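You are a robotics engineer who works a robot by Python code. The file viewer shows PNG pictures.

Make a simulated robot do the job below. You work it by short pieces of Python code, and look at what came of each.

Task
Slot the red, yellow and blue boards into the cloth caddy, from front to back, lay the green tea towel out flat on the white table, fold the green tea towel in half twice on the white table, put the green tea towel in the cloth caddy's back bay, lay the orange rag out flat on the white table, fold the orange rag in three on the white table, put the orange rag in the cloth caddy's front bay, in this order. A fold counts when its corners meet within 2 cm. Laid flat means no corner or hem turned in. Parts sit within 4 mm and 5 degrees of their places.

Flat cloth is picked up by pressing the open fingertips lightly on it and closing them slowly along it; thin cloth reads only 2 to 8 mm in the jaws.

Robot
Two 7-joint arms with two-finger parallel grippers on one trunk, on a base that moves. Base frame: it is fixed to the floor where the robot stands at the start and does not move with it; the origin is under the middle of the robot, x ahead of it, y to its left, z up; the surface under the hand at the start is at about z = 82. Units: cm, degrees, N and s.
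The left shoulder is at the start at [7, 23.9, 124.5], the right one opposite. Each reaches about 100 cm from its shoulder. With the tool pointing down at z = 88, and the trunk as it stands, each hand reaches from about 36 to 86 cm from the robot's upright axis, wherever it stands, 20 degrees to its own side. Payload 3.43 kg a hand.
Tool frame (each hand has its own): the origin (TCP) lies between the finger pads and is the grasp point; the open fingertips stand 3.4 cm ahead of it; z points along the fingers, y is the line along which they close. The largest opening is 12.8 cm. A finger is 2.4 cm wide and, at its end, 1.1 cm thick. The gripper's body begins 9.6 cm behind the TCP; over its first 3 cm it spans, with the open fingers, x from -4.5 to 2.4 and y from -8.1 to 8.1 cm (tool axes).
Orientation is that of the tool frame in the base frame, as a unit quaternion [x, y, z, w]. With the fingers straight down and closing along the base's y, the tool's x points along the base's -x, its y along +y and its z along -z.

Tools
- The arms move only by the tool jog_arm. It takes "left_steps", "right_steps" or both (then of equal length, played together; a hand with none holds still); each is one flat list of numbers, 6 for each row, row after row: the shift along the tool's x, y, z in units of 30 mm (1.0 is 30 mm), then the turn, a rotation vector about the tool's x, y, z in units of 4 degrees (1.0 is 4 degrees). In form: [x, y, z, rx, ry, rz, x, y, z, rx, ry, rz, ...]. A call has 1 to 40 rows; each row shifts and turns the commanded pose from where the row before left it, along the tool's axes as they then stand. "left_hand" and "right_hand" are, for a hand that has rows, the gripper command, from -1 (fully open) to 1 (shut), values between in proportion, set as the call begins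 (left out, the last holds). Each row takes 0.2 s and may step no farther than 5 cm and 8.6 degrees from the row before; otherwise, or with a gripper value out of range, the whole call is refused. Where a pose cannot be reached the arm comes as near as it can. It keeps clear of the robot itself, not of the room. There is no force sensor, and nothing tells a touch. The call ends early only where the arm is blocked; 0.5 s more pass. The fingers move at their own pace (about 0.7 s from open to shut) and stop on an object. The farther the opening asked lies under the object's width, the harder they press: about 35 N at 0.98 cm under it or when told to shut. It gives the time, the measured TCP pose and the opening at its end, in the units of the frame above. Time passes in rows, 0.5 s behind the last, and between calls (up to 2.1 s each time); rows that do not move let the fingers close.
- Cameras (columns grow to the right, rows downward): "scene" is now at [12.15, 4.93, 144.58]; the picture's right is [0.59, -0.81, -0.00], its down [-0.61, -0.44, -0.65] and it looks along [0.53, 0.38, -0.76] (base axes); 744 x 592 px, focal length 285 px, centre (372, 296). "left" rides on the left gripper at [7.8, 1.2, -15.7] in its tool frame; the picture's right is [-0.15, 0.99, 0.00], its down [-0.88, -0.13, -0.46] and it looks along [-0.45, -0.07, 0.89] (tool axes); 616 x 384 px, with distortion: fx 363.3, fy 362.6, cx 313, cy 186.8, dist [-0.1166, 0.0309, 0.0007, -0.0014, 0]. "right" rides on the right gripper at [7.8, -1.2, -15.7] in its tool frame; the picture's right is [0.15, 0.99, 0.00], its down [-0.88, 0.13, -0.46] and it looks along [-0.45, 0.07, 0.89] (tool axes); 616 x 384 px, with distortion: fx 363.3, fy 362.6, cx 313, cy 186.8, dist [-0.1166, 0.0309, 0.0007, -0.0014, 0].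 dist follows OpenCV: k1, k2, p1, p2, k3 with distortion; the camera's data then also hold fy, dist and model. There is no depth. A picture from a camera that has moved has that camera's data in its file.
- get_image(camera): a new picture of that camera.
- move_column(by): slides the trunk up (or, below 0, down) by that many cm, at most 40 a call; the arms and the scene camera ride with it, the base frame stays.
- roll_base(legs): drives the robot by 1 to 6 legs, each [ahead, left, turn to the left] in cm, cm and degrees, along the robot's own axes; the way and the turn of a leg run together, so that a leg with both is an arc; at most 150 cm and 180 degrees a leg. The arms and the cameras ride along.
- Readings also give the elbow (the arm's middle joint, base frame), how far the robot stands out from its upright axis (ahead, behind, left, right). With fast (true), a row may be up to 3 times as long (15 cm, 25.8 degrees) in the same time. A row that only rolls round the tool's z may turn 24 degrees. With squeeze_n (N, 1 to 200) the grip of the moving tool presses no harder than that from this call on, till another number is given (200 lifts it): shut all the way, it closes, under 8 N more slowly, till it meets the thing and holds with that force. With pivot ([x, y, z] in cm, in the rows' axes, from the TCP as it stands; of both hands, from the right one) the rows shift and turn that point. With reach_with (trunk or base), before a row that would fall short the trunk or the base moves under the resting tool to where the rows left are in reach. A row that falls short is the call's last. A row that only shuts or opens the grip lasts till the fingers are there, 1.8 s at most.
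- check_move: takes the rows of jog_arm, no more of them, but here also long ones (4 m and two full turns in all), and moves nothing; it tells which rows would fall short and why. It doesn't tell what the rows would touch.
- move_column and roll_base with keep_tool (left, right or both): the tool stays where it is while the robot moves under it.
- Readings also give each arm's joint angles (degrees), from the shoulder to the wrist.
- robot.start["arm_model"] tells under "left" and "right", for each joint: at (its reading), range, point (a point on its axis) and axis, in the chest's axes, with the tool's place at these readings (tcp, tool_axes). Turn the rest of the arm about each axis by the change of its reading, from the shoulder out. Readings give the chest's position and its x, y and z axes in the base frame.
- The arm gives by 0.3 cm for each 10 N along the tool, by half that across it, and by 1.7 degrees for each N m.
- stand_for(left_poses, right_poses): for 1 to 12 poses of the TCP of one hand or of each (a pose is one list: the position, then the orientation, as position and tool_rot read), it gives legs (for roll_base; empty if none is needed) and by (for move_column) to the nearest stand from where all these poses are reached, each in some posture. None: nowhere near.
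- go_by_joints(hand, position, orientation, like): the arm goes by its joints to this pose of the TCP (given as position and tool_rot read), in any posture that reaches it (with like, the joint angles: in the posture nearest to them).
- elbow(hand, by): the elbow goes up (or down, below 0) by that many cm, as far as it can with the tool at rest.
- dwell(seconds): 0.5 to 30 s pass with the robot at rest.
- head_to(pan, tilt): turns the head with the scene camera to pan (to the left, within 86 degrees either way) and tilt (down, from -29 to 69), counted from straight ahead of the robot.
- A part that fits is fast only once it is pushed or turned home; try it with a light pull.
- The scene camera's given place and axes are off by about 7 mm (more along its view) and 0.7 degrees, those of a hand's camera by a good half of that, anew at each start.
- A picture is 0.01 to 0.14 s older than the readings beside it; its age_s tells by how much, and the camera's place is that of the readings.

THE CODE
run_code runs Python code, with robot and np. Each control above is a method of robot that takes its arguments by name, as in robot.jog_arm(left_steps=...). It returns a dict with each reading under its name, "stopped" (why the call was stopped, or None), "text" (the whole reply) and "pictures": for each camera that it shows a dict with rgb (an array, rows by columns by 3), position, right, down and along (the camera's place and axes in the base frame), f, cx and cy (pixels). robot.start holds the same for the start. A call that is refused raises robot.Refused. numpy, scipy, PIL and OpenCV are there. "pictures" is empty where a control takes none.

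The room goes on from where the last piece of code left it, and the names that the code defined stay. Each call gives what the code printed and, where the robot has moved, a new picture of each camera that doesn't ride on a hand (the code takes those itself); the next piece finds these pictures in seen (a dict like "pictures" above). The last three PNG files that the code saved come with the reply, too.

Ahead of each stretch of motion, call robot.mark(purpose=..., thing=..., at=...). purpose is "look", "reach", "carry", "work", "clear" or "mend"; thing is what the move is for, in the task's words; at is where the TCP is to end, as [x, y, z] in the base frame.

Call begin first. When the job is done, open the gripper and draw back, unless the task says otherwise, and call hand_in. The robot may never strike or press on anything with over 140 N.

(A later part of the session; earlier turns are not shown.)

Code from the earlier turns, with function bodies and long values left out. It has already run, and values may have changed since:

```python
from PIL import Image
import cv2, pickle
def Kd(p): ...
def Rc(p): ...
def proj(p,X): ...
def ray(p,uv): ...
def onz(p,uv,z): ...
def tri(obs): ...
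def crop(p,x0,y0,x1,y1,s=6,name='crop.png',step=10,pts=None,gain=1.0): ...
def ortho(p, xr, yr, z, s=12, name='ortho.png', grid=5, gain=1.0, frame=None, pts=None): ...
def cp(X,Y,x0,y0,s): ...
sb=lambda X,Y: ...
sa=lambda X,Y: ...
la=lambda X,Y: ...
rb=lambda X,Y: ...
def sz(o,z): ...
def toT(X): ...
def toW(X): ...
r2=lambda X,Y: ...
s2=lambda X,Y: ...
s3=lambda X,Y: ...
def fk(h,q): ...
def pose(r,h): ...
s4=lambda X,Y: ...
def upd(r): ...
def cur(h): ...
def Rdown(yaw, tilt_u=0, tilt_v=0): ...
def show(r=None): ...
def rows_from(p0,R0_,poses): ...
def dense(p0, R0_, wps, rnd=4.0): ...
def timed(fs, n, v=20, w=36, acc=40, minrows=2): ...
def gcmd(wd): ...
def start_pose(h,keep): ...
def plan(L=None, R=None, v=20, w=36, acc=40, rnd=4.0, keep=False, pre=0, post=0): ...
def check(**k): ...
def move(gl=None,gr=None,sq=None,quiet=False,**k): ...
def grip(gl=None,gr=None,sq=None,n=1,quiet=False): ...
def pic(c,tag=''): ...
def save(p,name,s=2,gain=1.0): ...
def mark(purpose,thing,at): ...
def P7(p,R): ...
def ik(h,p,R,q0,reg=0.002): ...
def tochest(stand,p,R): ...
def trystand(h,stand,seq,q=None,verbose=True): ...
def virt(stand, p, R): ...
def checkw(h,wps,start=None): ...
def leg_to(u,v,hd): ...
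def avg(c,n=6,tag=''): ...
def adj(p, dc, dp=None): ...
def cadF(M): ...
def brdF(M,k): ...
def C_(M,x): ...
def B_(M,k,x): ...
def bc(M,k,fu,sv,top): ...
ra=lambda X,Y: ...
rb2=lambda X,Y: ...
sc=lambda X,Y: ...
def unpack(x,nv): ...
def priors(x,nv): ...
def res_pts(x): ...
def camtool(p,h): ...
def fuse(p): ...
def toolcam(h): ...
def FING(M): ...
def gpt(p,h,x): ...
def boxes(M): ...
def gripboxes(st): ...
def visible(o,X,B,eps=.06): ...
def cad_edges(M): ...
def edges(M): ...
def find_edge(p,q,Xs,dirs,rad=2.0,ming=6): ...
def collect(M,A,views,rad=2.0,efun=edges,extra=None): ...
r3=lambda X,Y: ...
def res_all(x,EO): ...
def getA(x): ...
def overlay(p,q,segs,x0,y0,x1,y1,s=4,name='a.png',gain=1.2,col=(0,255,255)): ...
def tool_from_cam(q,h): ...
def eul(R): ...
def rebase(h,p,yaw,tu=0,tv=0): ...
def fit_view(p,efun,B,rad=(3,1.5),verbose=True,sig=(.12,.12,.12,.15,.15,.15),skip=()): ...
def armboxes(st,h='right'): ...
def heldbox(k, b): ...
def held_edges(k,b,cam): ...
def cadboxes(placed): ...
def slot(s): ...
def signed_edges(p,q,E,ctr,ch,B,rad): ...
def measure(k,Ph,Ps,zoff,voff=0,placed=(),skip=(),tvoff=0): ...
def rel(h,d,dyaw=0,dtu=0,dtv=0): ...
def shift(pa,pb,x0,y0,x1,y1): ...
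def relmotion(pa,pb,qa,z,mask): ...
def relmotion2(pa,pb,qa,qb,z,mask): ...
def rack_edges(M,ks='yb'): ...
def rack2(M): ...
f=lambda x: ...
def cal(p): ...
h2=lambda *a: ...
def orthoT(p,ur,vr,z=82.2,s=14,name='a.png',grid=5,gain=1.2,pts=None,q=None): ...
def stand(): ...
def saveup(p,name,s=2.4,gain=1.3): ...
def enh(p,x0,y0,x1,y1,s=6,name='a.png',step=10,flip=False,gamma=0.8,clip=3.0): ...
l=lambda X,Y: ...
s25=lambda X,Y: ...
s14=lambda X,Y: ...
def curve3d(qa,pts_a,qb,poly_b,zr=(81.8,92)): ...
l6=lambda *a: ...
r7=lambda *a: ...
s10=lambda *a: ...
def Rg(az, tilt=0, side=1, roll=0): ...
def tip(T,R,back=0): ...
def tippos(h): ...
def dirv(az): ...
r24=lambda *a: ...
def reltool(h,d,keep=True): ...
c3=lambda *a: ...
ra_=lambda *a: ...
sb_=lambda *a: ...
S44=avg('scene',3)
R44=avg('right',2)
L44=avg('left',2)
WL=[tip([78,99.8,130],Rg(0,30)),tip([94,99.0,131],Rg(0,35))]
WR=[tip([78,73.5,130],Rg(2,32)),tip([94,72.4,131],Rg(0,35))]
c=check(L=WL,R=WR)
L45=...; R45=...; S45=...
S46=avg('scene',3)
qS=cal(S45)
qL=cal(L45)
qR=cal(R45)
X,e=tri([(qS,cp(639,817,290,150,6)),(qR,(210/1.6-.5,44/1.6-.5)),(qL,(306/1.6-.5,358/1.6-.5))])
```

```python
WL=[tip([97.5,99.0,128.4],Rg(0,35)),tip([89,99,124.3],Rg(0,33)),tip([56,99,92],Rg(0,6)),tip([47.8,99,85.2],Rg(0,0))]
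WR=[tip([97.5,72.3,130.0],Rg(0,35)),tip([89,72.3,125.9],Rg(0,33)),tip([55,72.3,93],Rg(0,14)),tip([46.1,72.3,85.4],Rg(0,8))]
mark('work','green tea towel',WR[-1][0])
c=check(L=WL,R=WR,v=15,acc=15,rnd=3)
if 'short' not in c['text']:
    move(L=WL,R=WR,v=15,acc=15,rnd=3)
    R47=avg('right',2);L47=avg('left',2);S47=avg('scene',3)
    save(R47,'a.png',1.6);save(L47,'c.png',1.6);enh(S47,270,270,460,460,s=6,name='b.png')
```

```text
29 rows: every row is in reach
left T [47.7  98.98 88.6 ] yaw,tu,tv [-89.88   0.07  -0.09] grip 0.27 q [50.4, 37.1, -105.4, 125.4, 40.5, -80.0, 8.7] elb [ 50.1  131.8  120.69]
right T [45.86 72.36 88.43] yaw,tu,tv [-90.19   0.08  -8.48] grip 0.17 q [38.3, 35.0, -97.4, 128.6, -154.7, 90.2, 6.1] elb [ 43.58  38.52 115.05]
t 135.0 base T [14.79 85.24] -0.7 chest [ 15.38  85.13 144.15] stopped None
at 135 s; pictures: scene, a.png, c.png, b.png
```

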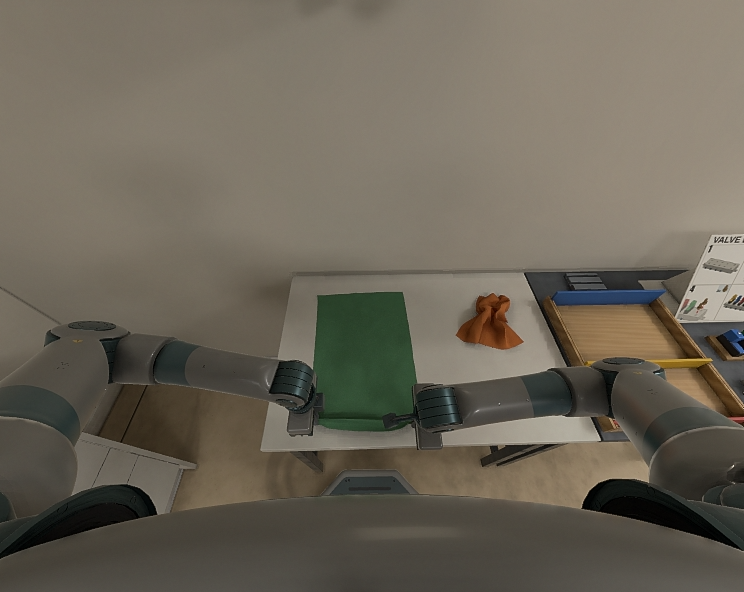

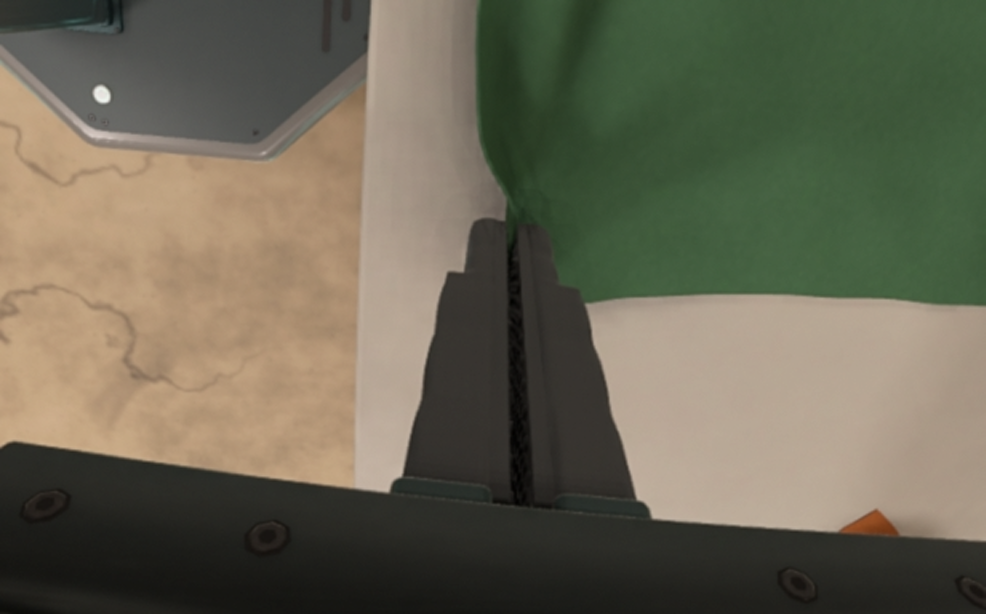

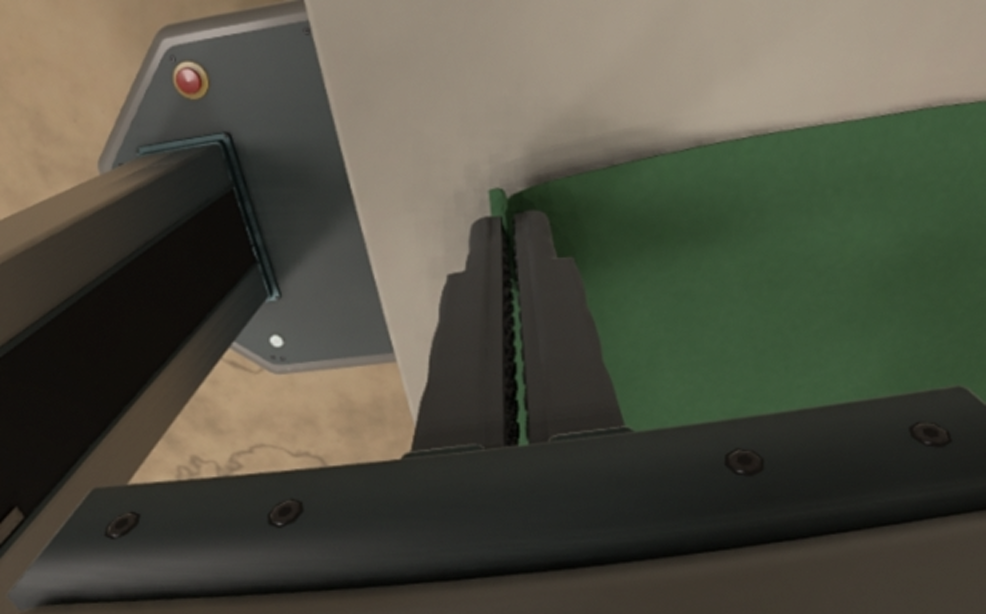

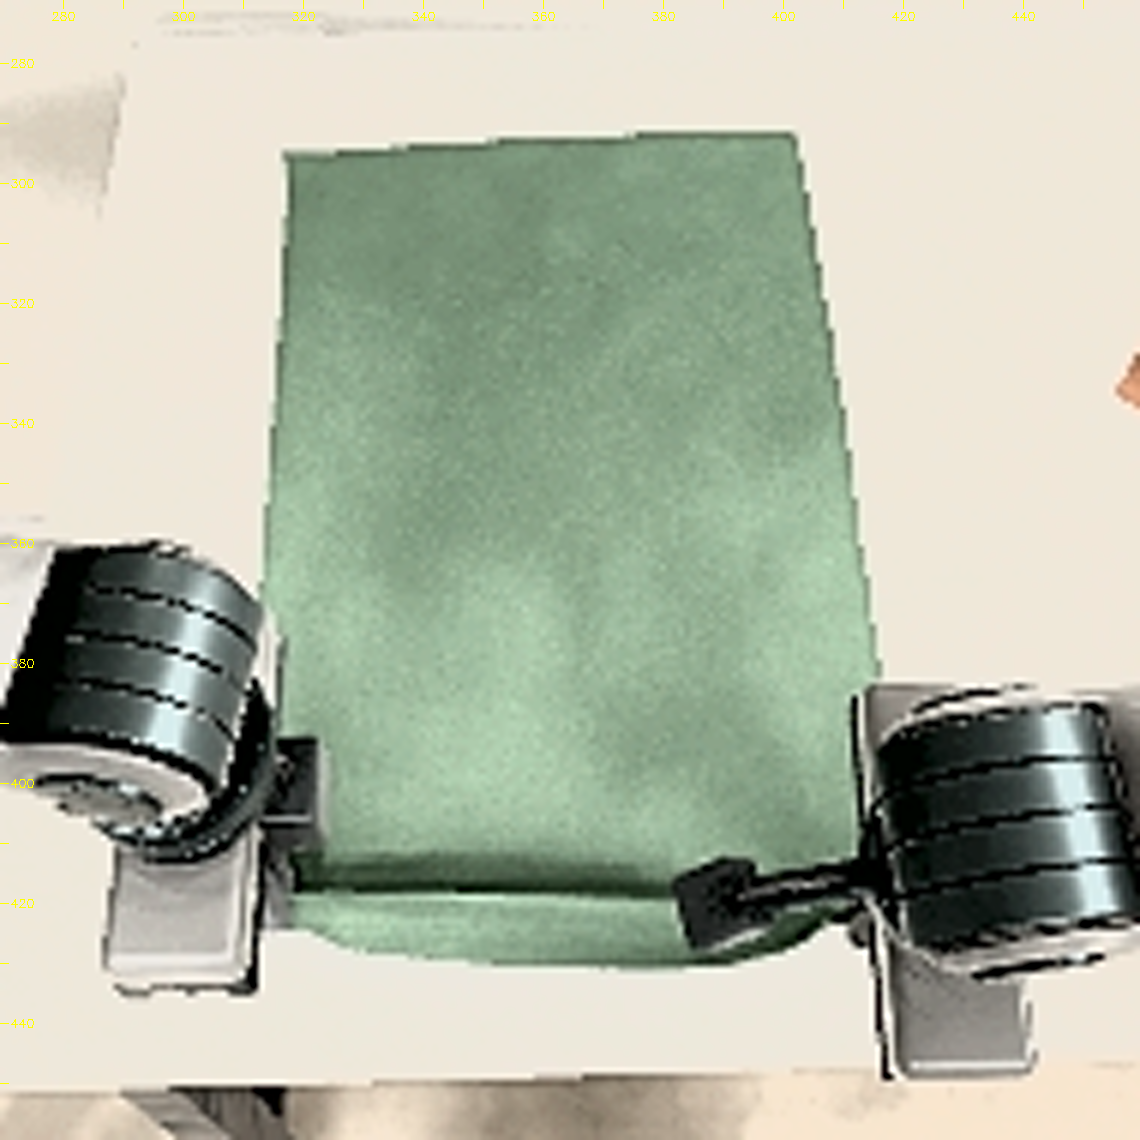

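```python
move(L=[tip([47.8,99,82.25],Rg(0,0))],R=[tip([45.5,72.3,82.8],Rg(0,8))],v=6,acc=12,quiet=True)
print(tippos('left'),tippos('right'))
mark('clear','green tea towel',[46,72.3,93])
WL=[tip([46.2,99,82.25],Rg(0,0)),tip([45.8,99,86],Rg(0,0)),tip([47,99.5,91],Rg(0,0))]
WR=[tip([44.5,72.3,82.8],Rg(0,8)),tip([44,72.3,86],Rg(0,8)),tip([46,72,91],Rg(0,3))]
move(L=WL,R=WR,keep=True,v=7,acc=20,rnd=.7,gl=4.5,gr=3.0)
R48=avg('right',2);L48=avg('left',2);S48=avg('scene',3)
save(R48,'a.png',1.6);save(L48,'c.png',1.6);enh(S48,270,270,460,460,s=6,name='b.png');
```

```text
[48.04 99.1  82.22] [45.54 72.61 83.2 ]
left T [47.15 99.54 94.26] yaw,tu,tv [-89.88   0.07  -0.09] grip 4.5 q [54.1, 38.7, -103.2, 133.7, 44.8, -85.7, 11.3] elb [ 51.   132.65 123.2 ]
right T [45.77 72.05 94.35] yaw,tu,tv [-90.04  -0.15  -2.67] grip 3.05 q [43.3, 35.5, -93.1, 134.5, -141.2, 95.5, 6.7] elb [ 46.24  38.7  117.3 ]
t 139.1 base T [14.79 85.24] -0.7 chest [ 15.39  85.02 144.31] stopped None
at 139 s; pictures: scene, a.png, c.png, b.png
```

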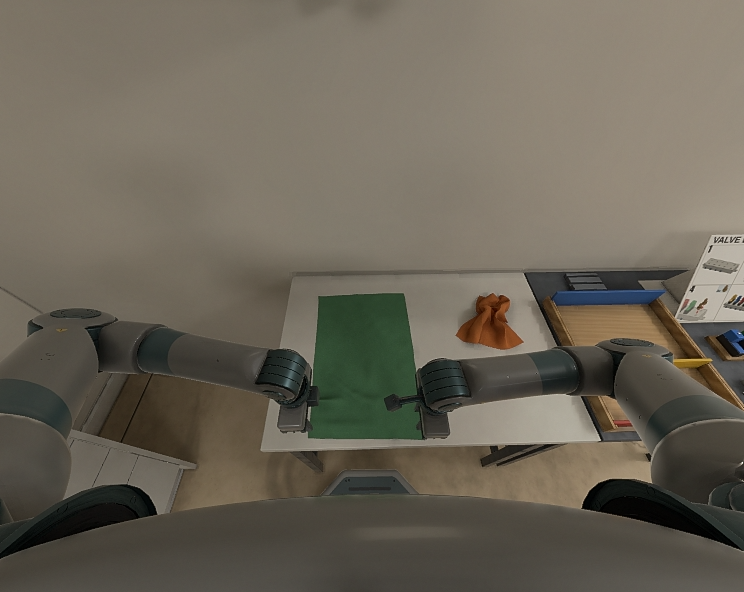

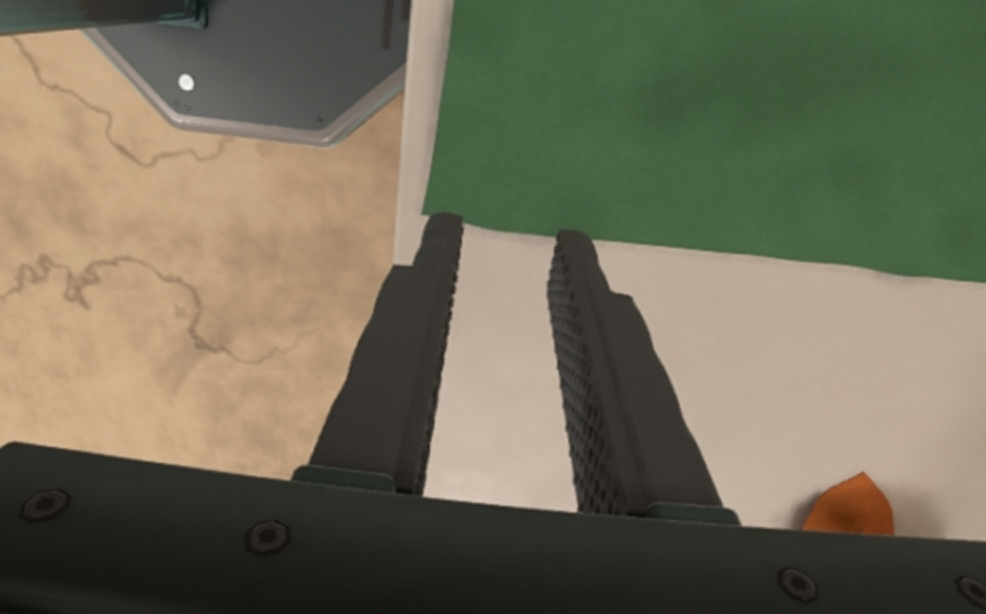

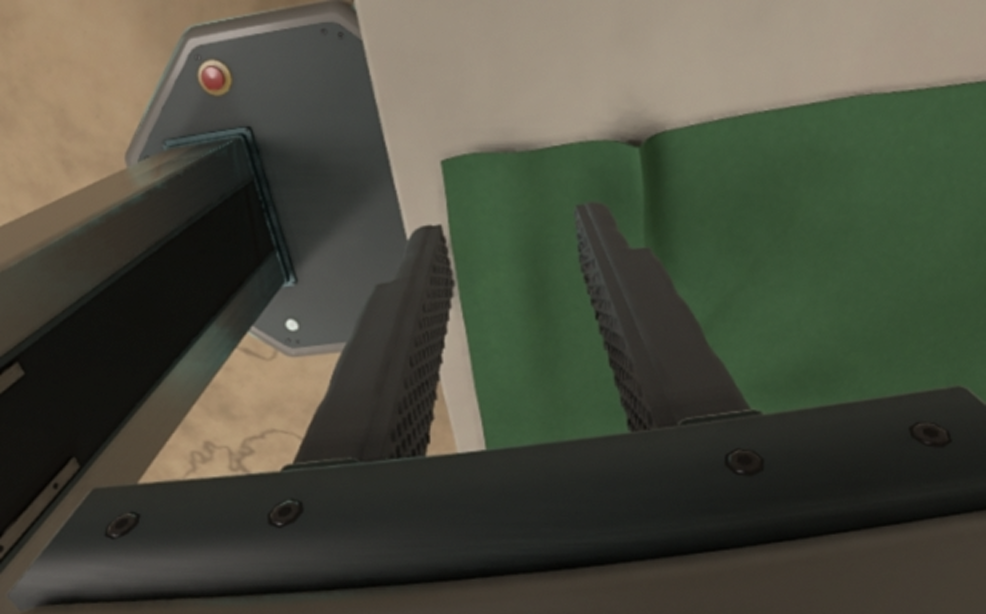

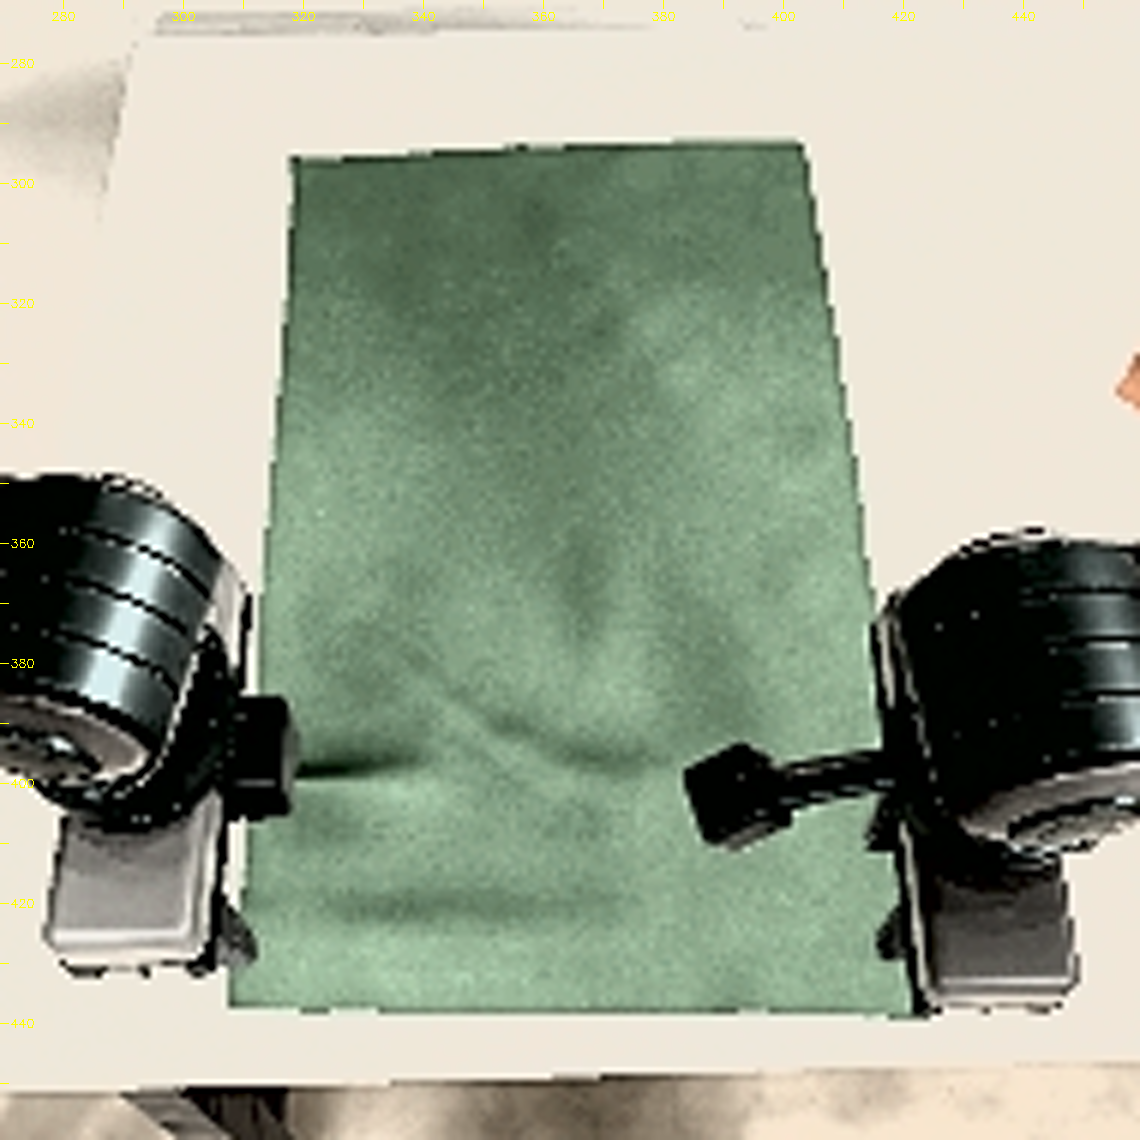

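```python
qS=cal(S48);qL=cal(L48);qR=cal(R48); s6=lambda *a:[cp(X,Y,270,270,6) for X,Y in a]; p16=lambda *a:[(X/1.6-.5,Y/1.6-.5) for X,Y in a]
cs=toT(onz(qS,s6((290,156),(803,141),(228,1005),(925,1018)),82.1)); print(cs)
print('B',toT(onz(qL,p16((442,160)),82.1)),'A',toT(onz(qR,p16((421,214)),82.1)))
print('edge',toT(onz(qL,p16((360,20),(400,200)),82)),toT(onz(qR,p16((403,100)),82)))
print('left hem',toT(onz(qL,p16((470,152),(520,150),(600,140),(630,143),(640,148),(650,135),(700,124),(800,105),(980,82)),82.1)))
enh(L48,260,60,480,200,s=6,name='a.png')
orthoT(S48,(38,98),(60,112),s=18,name='b.png',gain=1.7);
```

```text
[[ 91.36 102.05  82.1 ]
 [ 91.8   70.79  82.1 ]
 [ 44.27 100.76  82.1 ]
 [ 42.9   70.09  82.1 ]]
B [[ 44.13 100.97  82.1 ]] A [[42.6  69.87 82.1 ]]
edge [[ 41.68 107.78  82.  ]
 [ 41.67  99.28  82.  ]] [[41.35 75.1  82.  ]]
left hem [[ 45.53 101.16  82.1 ]
 [ 47.92 100.9   82.1 ]
 [ 51.77 100.85  82.1 ]
 [ 53.19 100.51  82.1 ]
 [ 53.66 100.21  82.1 ]
 [ 54.18 100.77  82.1 ]
 [ 56.61 100.99  82.1 ]
 [ 61.53 101.33  82.1 ]
 [ 70.78 101.47  82.1 ]]
at 139 s; pictures: a.png, b.png
```

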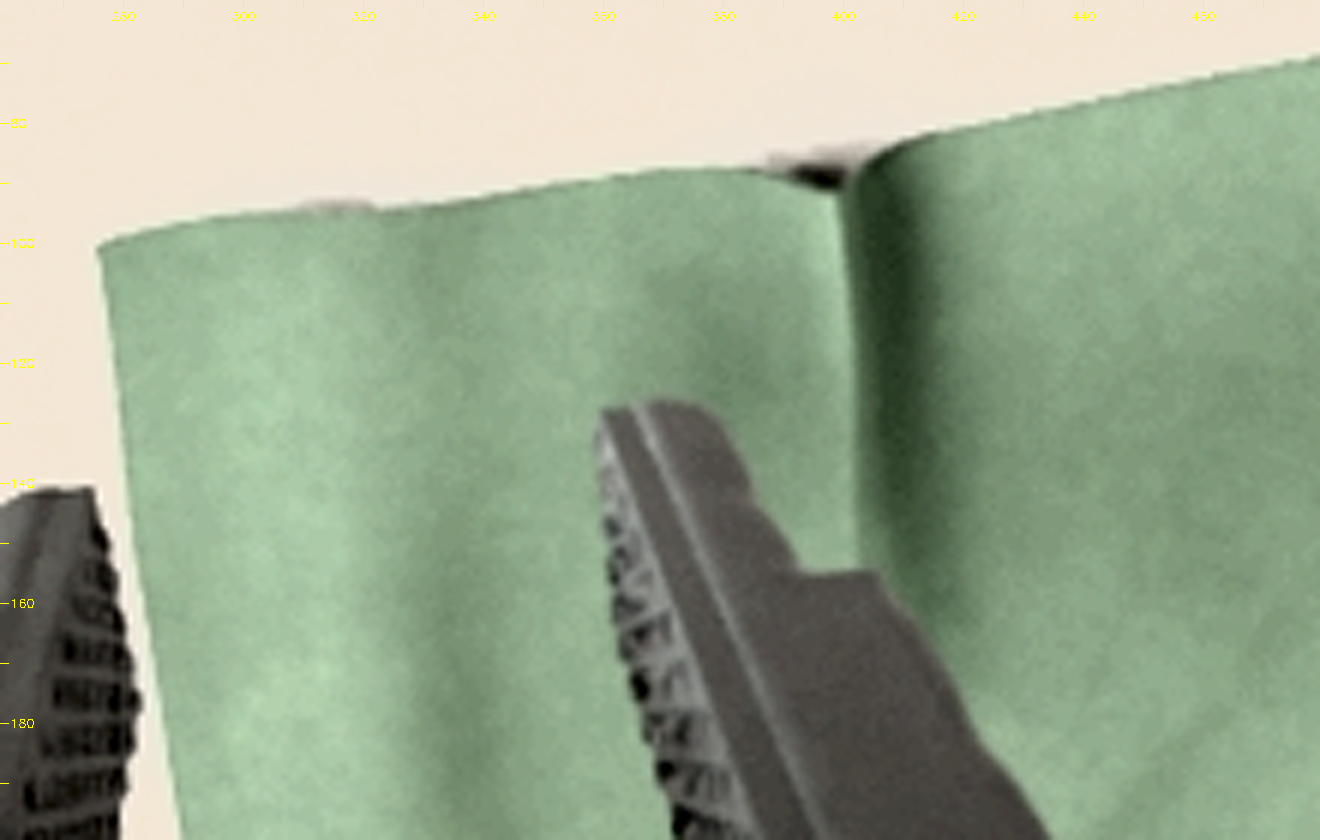

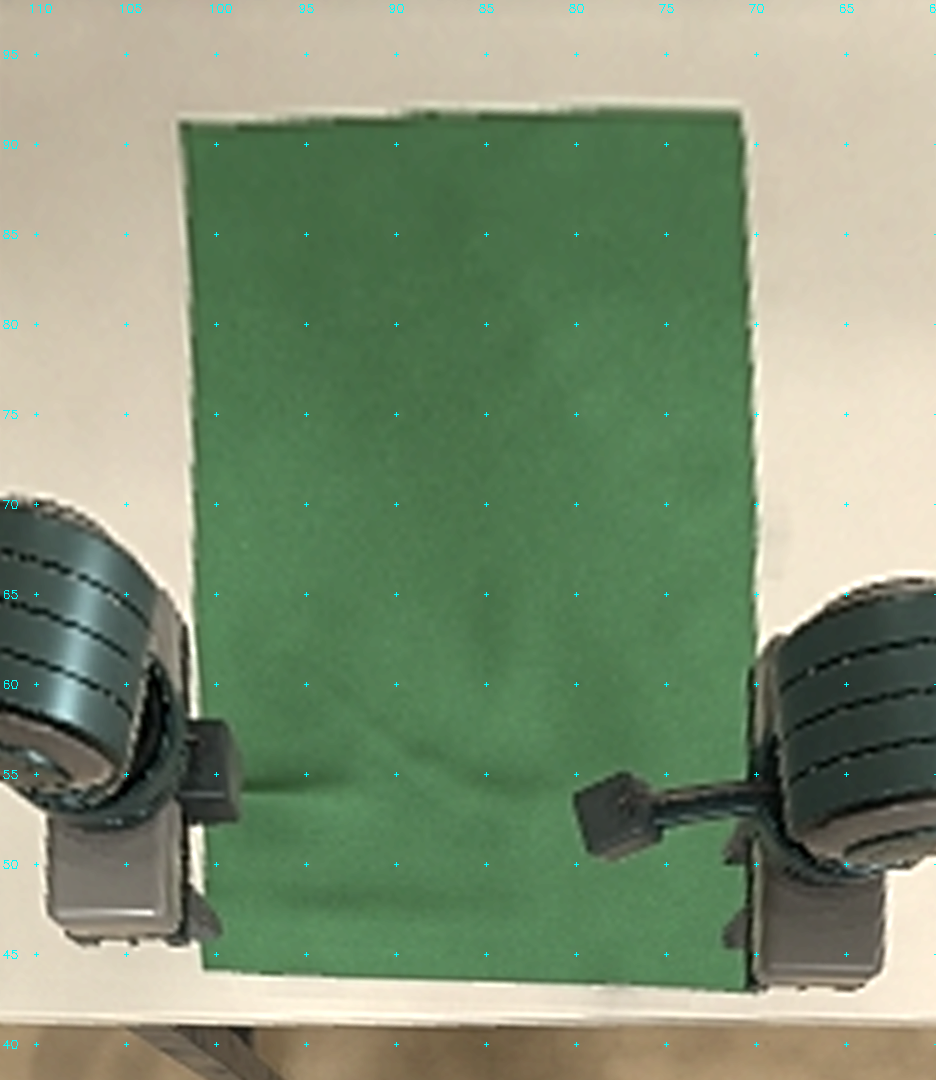

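```python
mark('work','green tea towel',[45.4,98.6,85.5])
RB=Rg(0,0)
move(L=[tip([47.2,98.7,84.5],RB),tip([47.2,98.7,82.1],RB)],v=8,acc=16,rnd=1.5,gl=1.5,quiet=True); print(tippos('left'))
move(L=[tip([45.5,98.7,82.1],RB)],keep=True,v=3,acc=8,quiet=True); print(tippos('left'))
mark('reach','green tea towel',[82,99.5,103])
WL=[tip([45.5,98.7,90],RB),tip([83,100,100],RB)]; WR=[tip([48,72,92],Rg(0,2)),tip([83,72.6,100],RB)]
c=check(L=WL,R=WR)
if 'short' not in c['text']:
    move(L=WL,R=WR,v=20,acc=30,gl=5.2,gr=5.2,quiet=True)
    upd(robot.move_column(by=-10)); show()
    R49=avg('right',2);L49=avg('left',2);S49=avg('scene',4)
    orthoT(S49,(38,98),(60,112),s=18,name='b.png',gain=1.7); save(R49,'a.png',1.6);save(L49,'c.png',1.6)
```

```text
[46.96 98.73 82.24]
[45.57 98.82 82.23]
14 rows: every row is in reach
left T [ 82.74 100.04  93.37] yaw,tu,tv [-89.72  -0.26  -0.22] grip 5.22 q [74.3, 27.8, -90.4, 80.6, 77.2, -79.7, -34.8] elb [ 60.64 125.06 123.86]
right T [83.21 72.72 93.75] yaw,tu,tv [-89.72  -0.03  -0.32] grip 5.2 q [68.6, 21.3, -79.3, 76.8, -110.4, 87.6, -37.3] elb [ 59.67  47.67 119.95]
t 148.0 base T [14.79 85.24] -0.7 chest [ 15.56  85.13 134.49] stopped None
at 148 s; pictures: scene, b.png, a.png, c.png
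```

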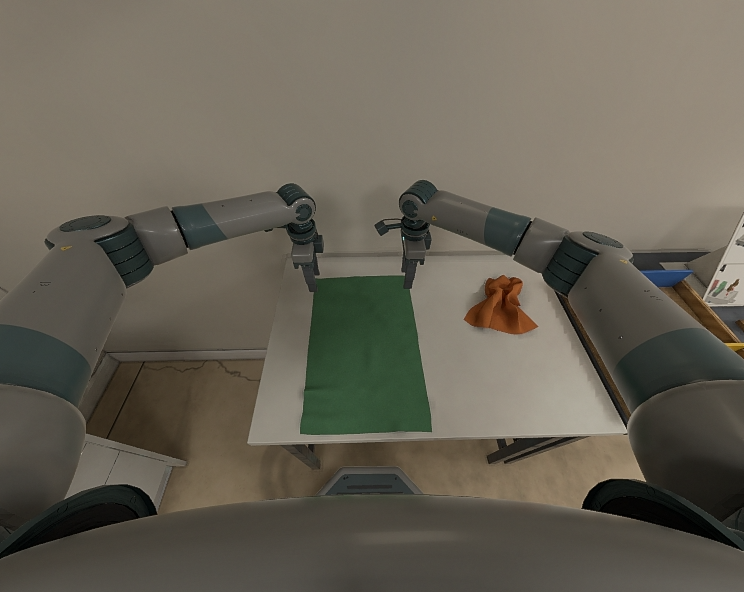

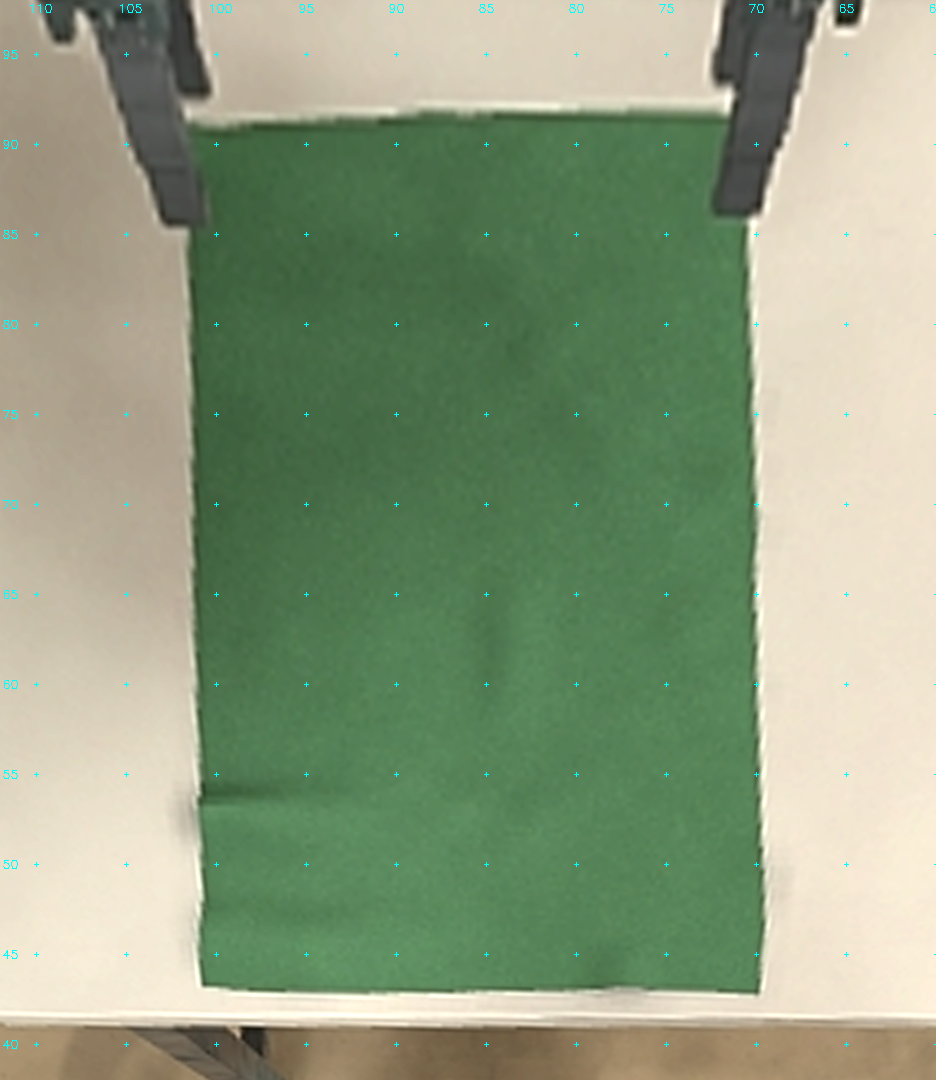

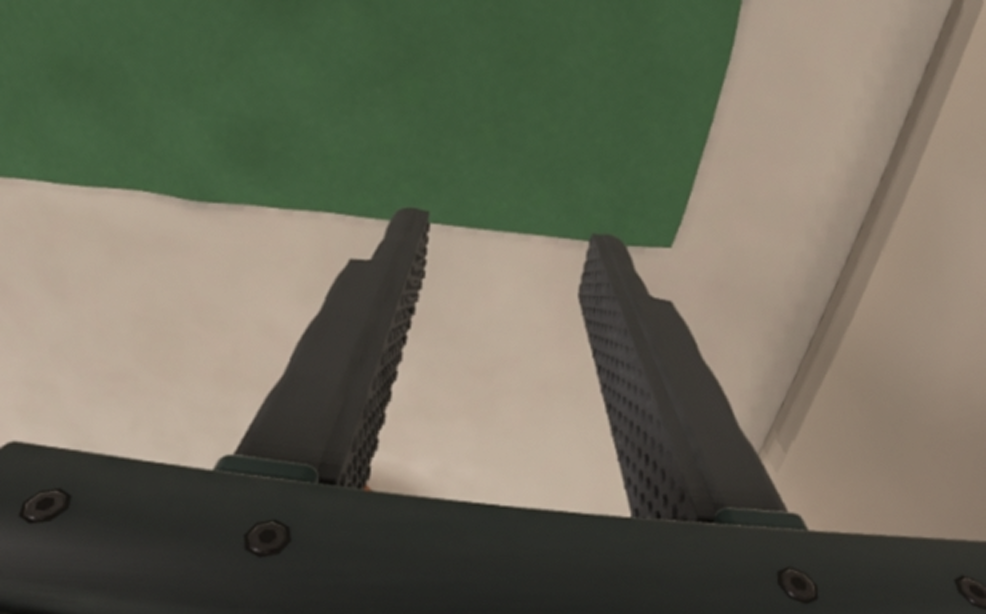

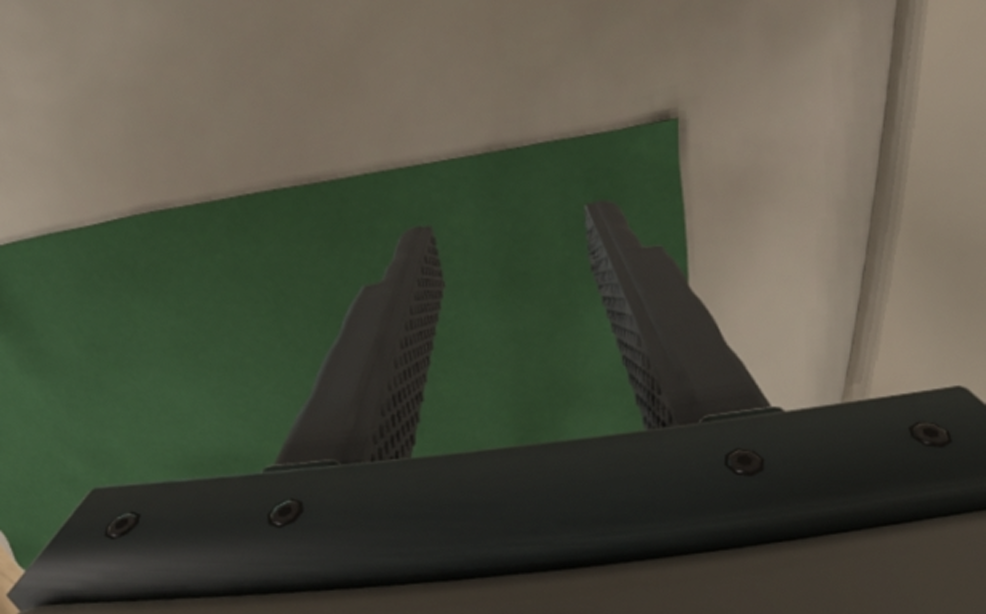

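```python
qS=cal(S49);qL=cal(L49);qR=cal(R49)
Dc=toT(onz(qL,p16((679,118),(500,150)),82.15)); Cc=toT(onz(qR,p16((671,247),(500,230)),82.15)); print(Dc,Cc)
def mask(p,k):
    a=p['rgb'].astype(float); R_,G_,B_=a[...,0],a[...,1],a[...,2]
    return ((G_-R_)/(G_+R_+1)) if k=='g' else ((R_-G_)/(G_+R_+1)-0.1)
NB=toT(onz(qS,[(300.3,433.2),(431.8,431.5)],82.1)); print('near',NB)
TL=np.array([Dc[0,0]-3.3,Dc[0,1]-0.1-1.7,82.05]); TR=np.array([Cc[0,0]-3.3,Cc[0,1]-0.1+1.7,82.05])
mark('reach','green tea towel',tip(TR,RB)[0])
WL=[tip(TL+[0,0,3],RB),tip(TL,RB)];WR=[tip(TR+[0,0,3],RB),tip(TR,RB)]
c=check(L=WL,R=WR,rnd=2)
if 'short' not in c['text']:
    move(L=WL,R=WR,rnd=2,v=9,acc=14,quiet=True); print(tippos('left'),TL,tippos('right'),TR)
    L50=avg('left',1);R50=avg('right',1)
    grip(gl=0,gr=0,sq=6)
    L51=avg('left',1);R51=avg('right',1)
    Image.fromarray(np.vstack([np.hstack([crop(p,190,70,440,260,s=2.8,name='a.png',gain=1.6,step=50) for p in ps]) for ps in((L50,L51),(R50,R51))])).save('a.png')
```

```text
[[ 90.99 102.08  82.15]
 [ 82.67 101.72  82.15]] [[91.66 70.89 82.15]
 [83.28 70.5  82.15]]
near [[ 43.27 100.63  82.1 ]
 [ 42.79  69.73  82.1 ]]
6 rows: every row is in reach
[ 87.83 100.32  82.21] [ 87.69 100.28  82.05] [88.35 72.5  82.17] [88.36 72.49 82.05]
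left T [ 87.85 100.27  85.55] yaw,tu,tv [-90.29   0.24  -0.1 ] grip 0.29 q [69.0, 19.2, -89.8, 57.9, 76.1, -73.8, -48.6] elb [ 61.16 119.31 119.59]
right T [88.33 72.51 85.51] yaw,tu,tv [-89.97  -0.18  -0.15] grip 0.26 q [65.7, 12.2, -80.9, 51.9, -111.4, 78.2, -51.1] elb [ 60.4   54.38 117.11]
t 153.8 base T [14.79 85.24] -0.7 chest [ 15.55  85.14 134.43] stopped None
at 154 s; pictures: scene, a.png
```

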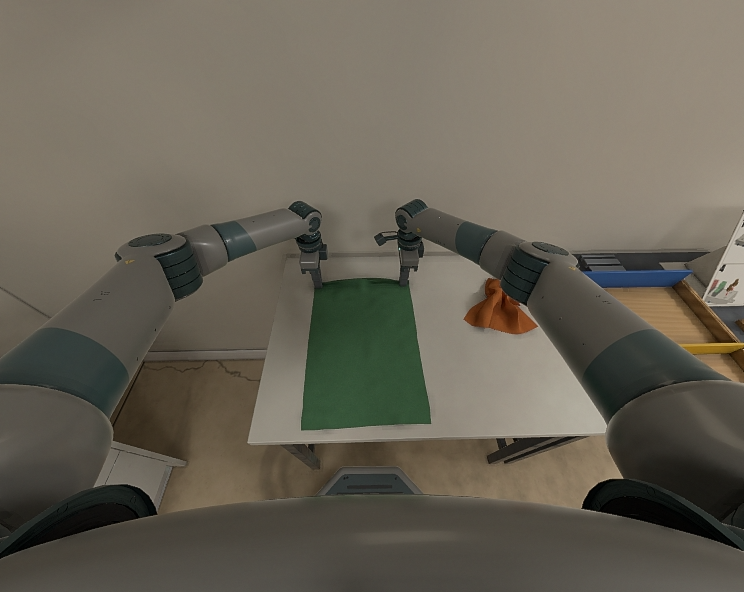

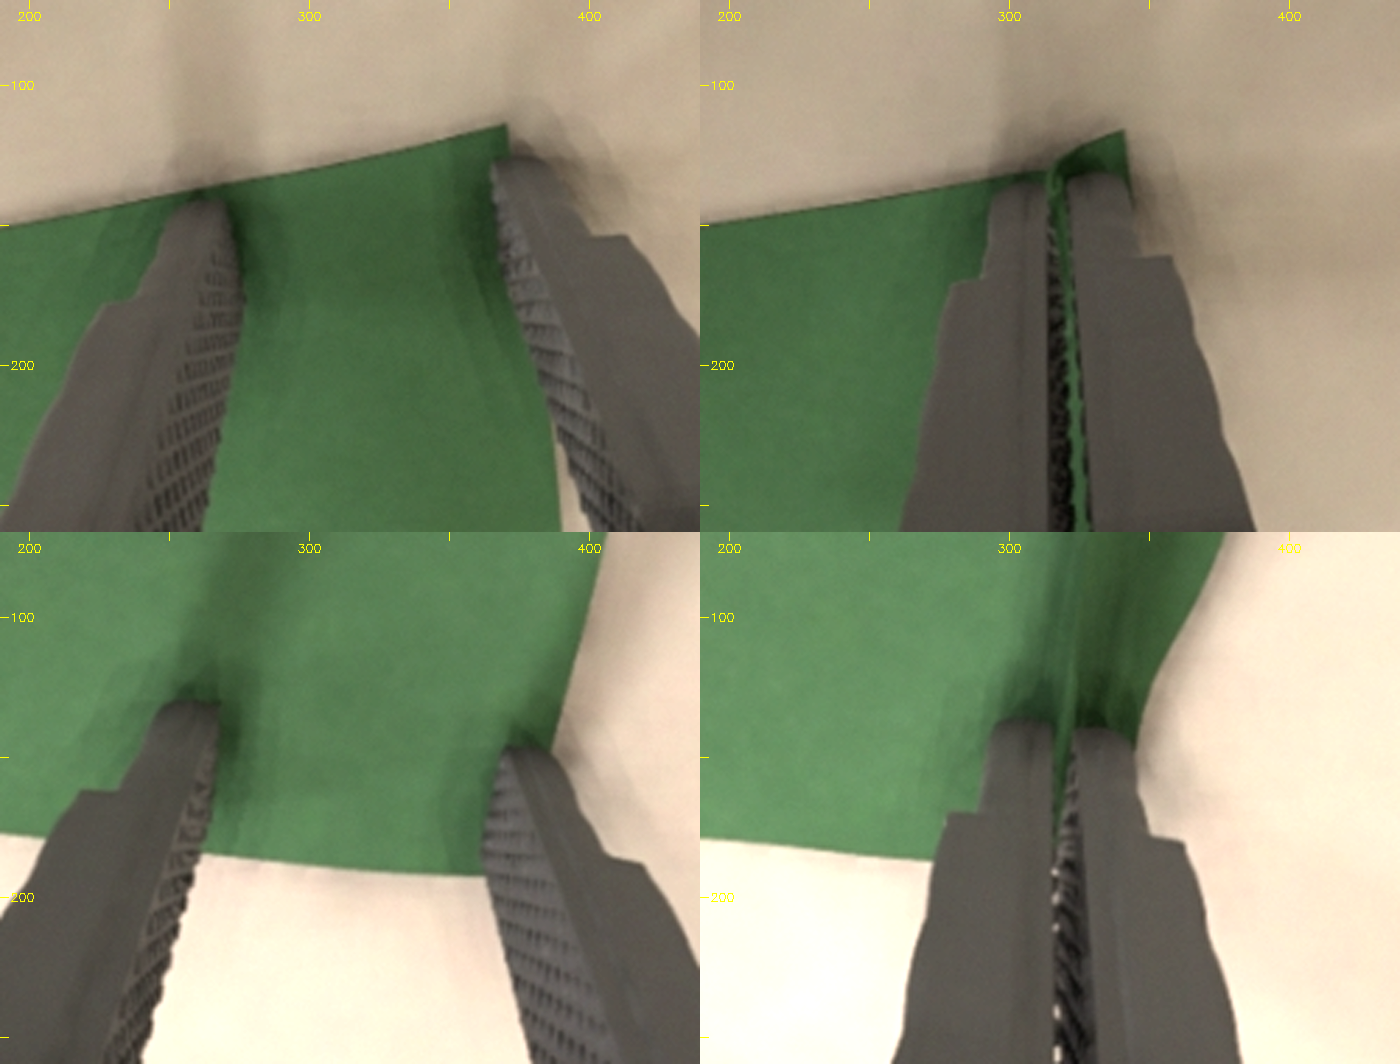

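```python
def contour(p,k,thr=None):
    m=mask(p,k); thr=(0.1 if k=='g' else 0.08) if thr is None else thr
    mu=cv2.resize(m.astype(np.float32),None,fx=4,fy=4,interpolation=cv2.INTER_LINEAR)
    cs,_=cv2.findContours((mu>thr).astype(np.uint8),cv2.RETR_EXTERNAL,cv2.CHAIN_APPROX_NONE)
    c=max(cs,key=cv2.contourArea)[:,0,:].astype(float); return (c+.5)/4-.5
def corners(p,k,z=82.15,q=None):
    X=toT(onz(cal(p) if q is None else q,contour(p,k),z))
    return {n:X[np.argmax(X[:,:2]@np.array(d))][:2].round(2) for n,d in dict(nearL=(-1,1),nearR=(-1,-1),farL=(1,1),farR=(1,-1)).items()}
S51=avg('scene',4); print(corners(S49,'g')); cn=corners(S51,'g'); print(cn)
grip(gl=0,gr=0,sq=200,quiet=True)
pl,pr=tippos('left'),tippos('right')
EL=np.array([cn['nearL'][0]+5.5,cn['nearL'][1]-1.75,83.6]); ER=np.array([cn['nearR'][0]+5.5,cn['nearR'][1]+1.65,83.6]); print(pl,EL,pr,ER)
def arc(p0,p1,H,Rs,prof=((0,0),(.06,.27),(.36,.97),(.62,.97),(.97,.22))):
    return [tip(p0+(p1-p0)*s+np.array([0,0,H*h]),R) for (s,h),R in zip(prof[1:],Rs)]+[tip(p1,Rs[-1])]
Rs=[Rg(0,0),Rg(0,3),Rg(0,6),Rg(0,8)]
WL=arc(pl,EL,13.5,Rs);WR=arc(pr,ER,13.5,Rs)
mark('work','green tea towel',WR[-1][0])
c=check(L=WL,R=WR,v=13,acc=14,rnd=5)
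if 'short' not in c['text']:
    move(L=WL,R=WR,v=13,acc=14,rnd=5); print(tippos('left'),tippos('right'))
    R52=avg('right',2);L52=avg('left',2);S52=avg('scene',3)
    save(R52,'a.png',1.6);save(L52,'c.png',1.6);orthoT(S52,(38,80),(60,112),s=20,name='b.png',gain=1.7)
```

```text
{'nearL': array([ 43.49, 100.69]), 'nearR': array([43.08, 69.91]), 'farL': array([ 90.76, 101.23]), 'farR': array([91.34, 71.73])}
{'nearL': array([ 44.18, 100.55]), 'nearR': array([44.74, 69.88]), 'farL': array([89.08, 99.19]), 'farR': array([88.87, 70.52])}
[ 87.86 100.29  82.2 ] [49.68 98.8  83.6 ] [88.33 72.5  82.17] [50.24 71.53 83.6 ]
24 rows: every row is in reach
left T [49.18 98.72 86.77] yaw,tu,tv [-89.7    0.11  -7.58] grip 0.29 q [56.6, 37.1, -104.2, 137.3, 39.3, -90.3, 15.8] elb [ 52.42 131.35 113.49]
right T [49.79 71.48 86.98] yaw,tu,tv [-90.36   0.08  -7.41] grip 0.26 q [47.8, 36.3, -92.2, 135.8, -140.9, 96.0, 6.7] elb [ 48.17  37.6  109.83]
t 159.6 base T [14.79 85.24] -0.7 chest [ 15.55  85.07 134.2 ] stopped None
[49.62 98.72 83.45] [50.22 71.49 83.66]
at 160 s; pictures: scene, a.png, c.png, b.png
```

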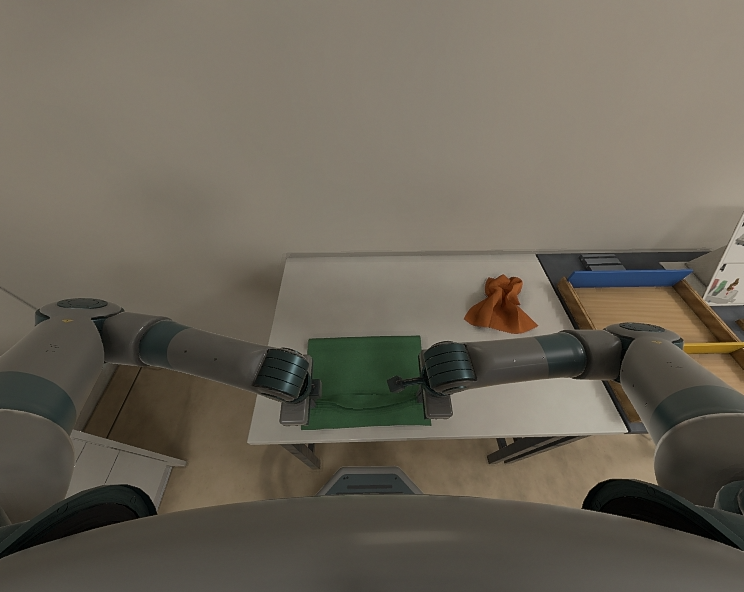

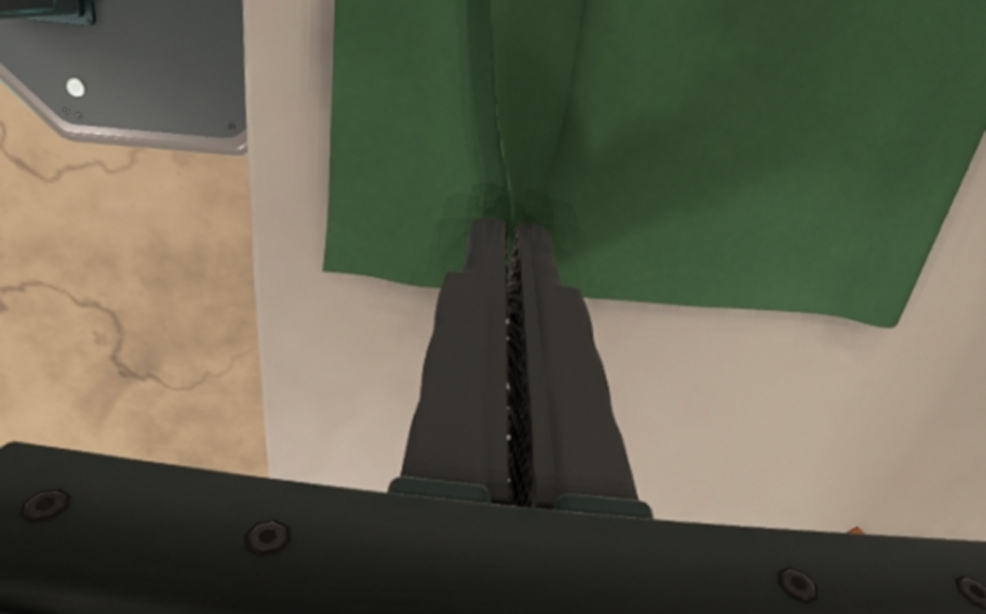

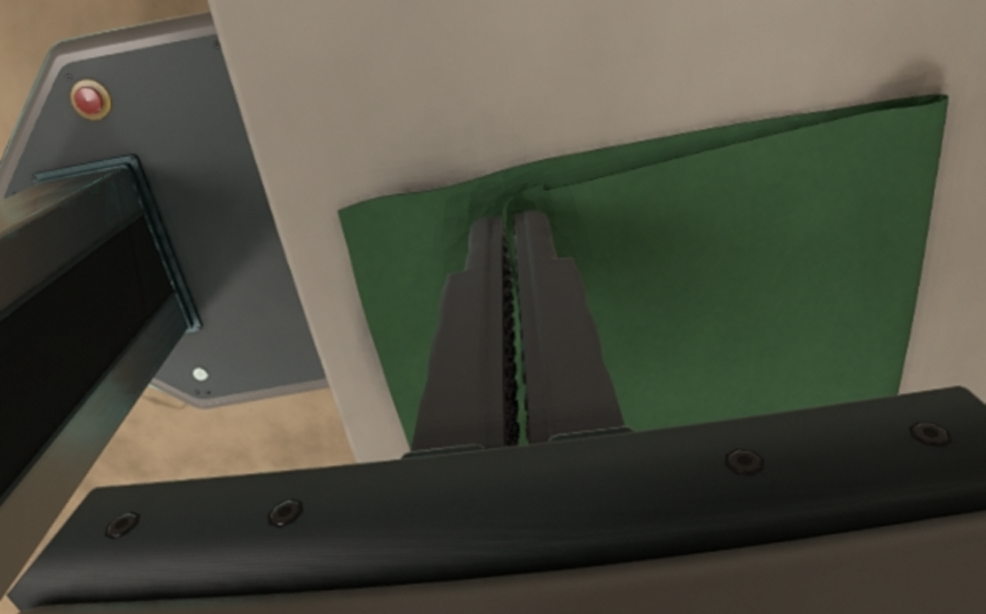

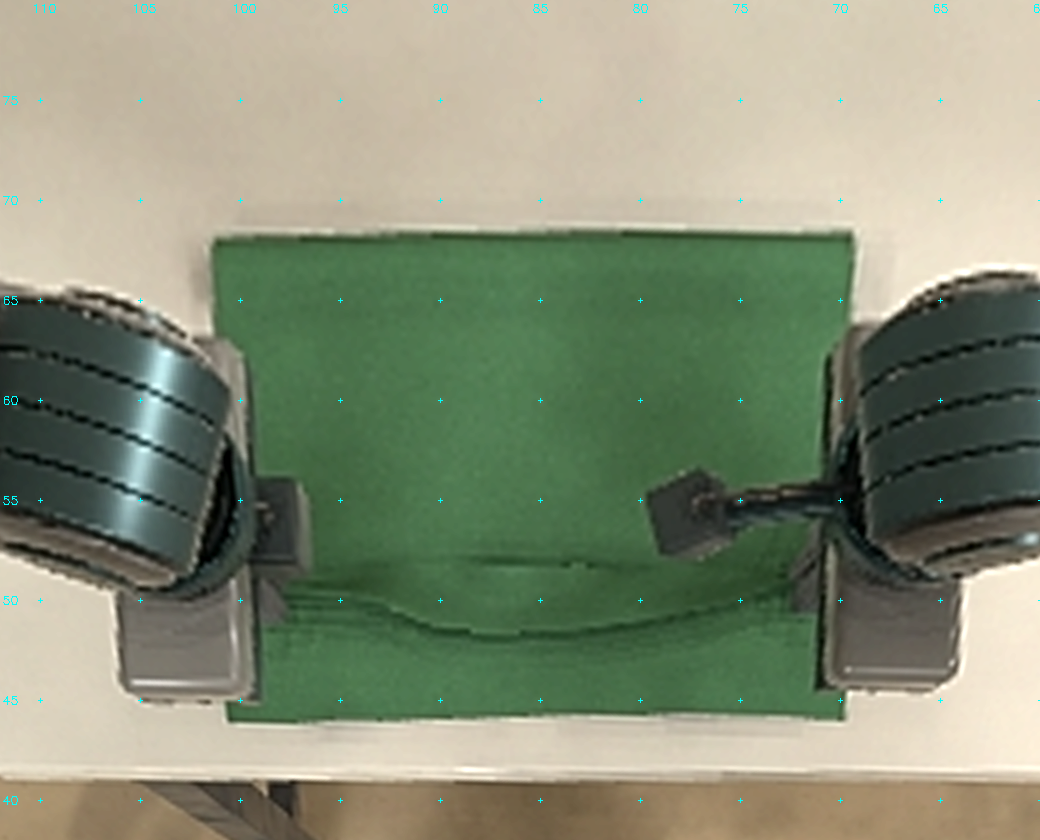

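```python
show()
```

```text
left T [49.18 98.72 86.77] yaw,tu,tv [-89.7    0.11  -7.58] grip 0.29 q [56.6, 37.1, -104.2, 137.3, 39.3, -90.3, 15.8] elb [ 52.42 131.35 113.49]
right T [49.79 71.48 86.98] yaw,tu,tv [-90.36   0.08  -7.41] grip 0.26 q [47.8, 36.3, -92.2, 135.8, -140.9, 96.0, 6.7] elb [ 48.17  37.6  109.83]
t 159.6 base T [14.79 85.24] -0.7 chest [ 15.55  85.07 134.2 ] stopped None
at 160 s; pictures: none, as the robot has not moved
```

```python
L53=avg('left');R53=avg('right');S53=avg('scene')
save(L53,'a.png',2,1.2);save(R53,'b.png',2,1.2)
orthoT(S53,(38,80),(60,112),z=82.5,s=18,name='c.png')
print(tippos('left'),tippos('right'))
```

```text
[49.62 98.72 83.45] [50.22 71.49 83.66]
at 160 s; pictures: a.png, b.png, c.png
```

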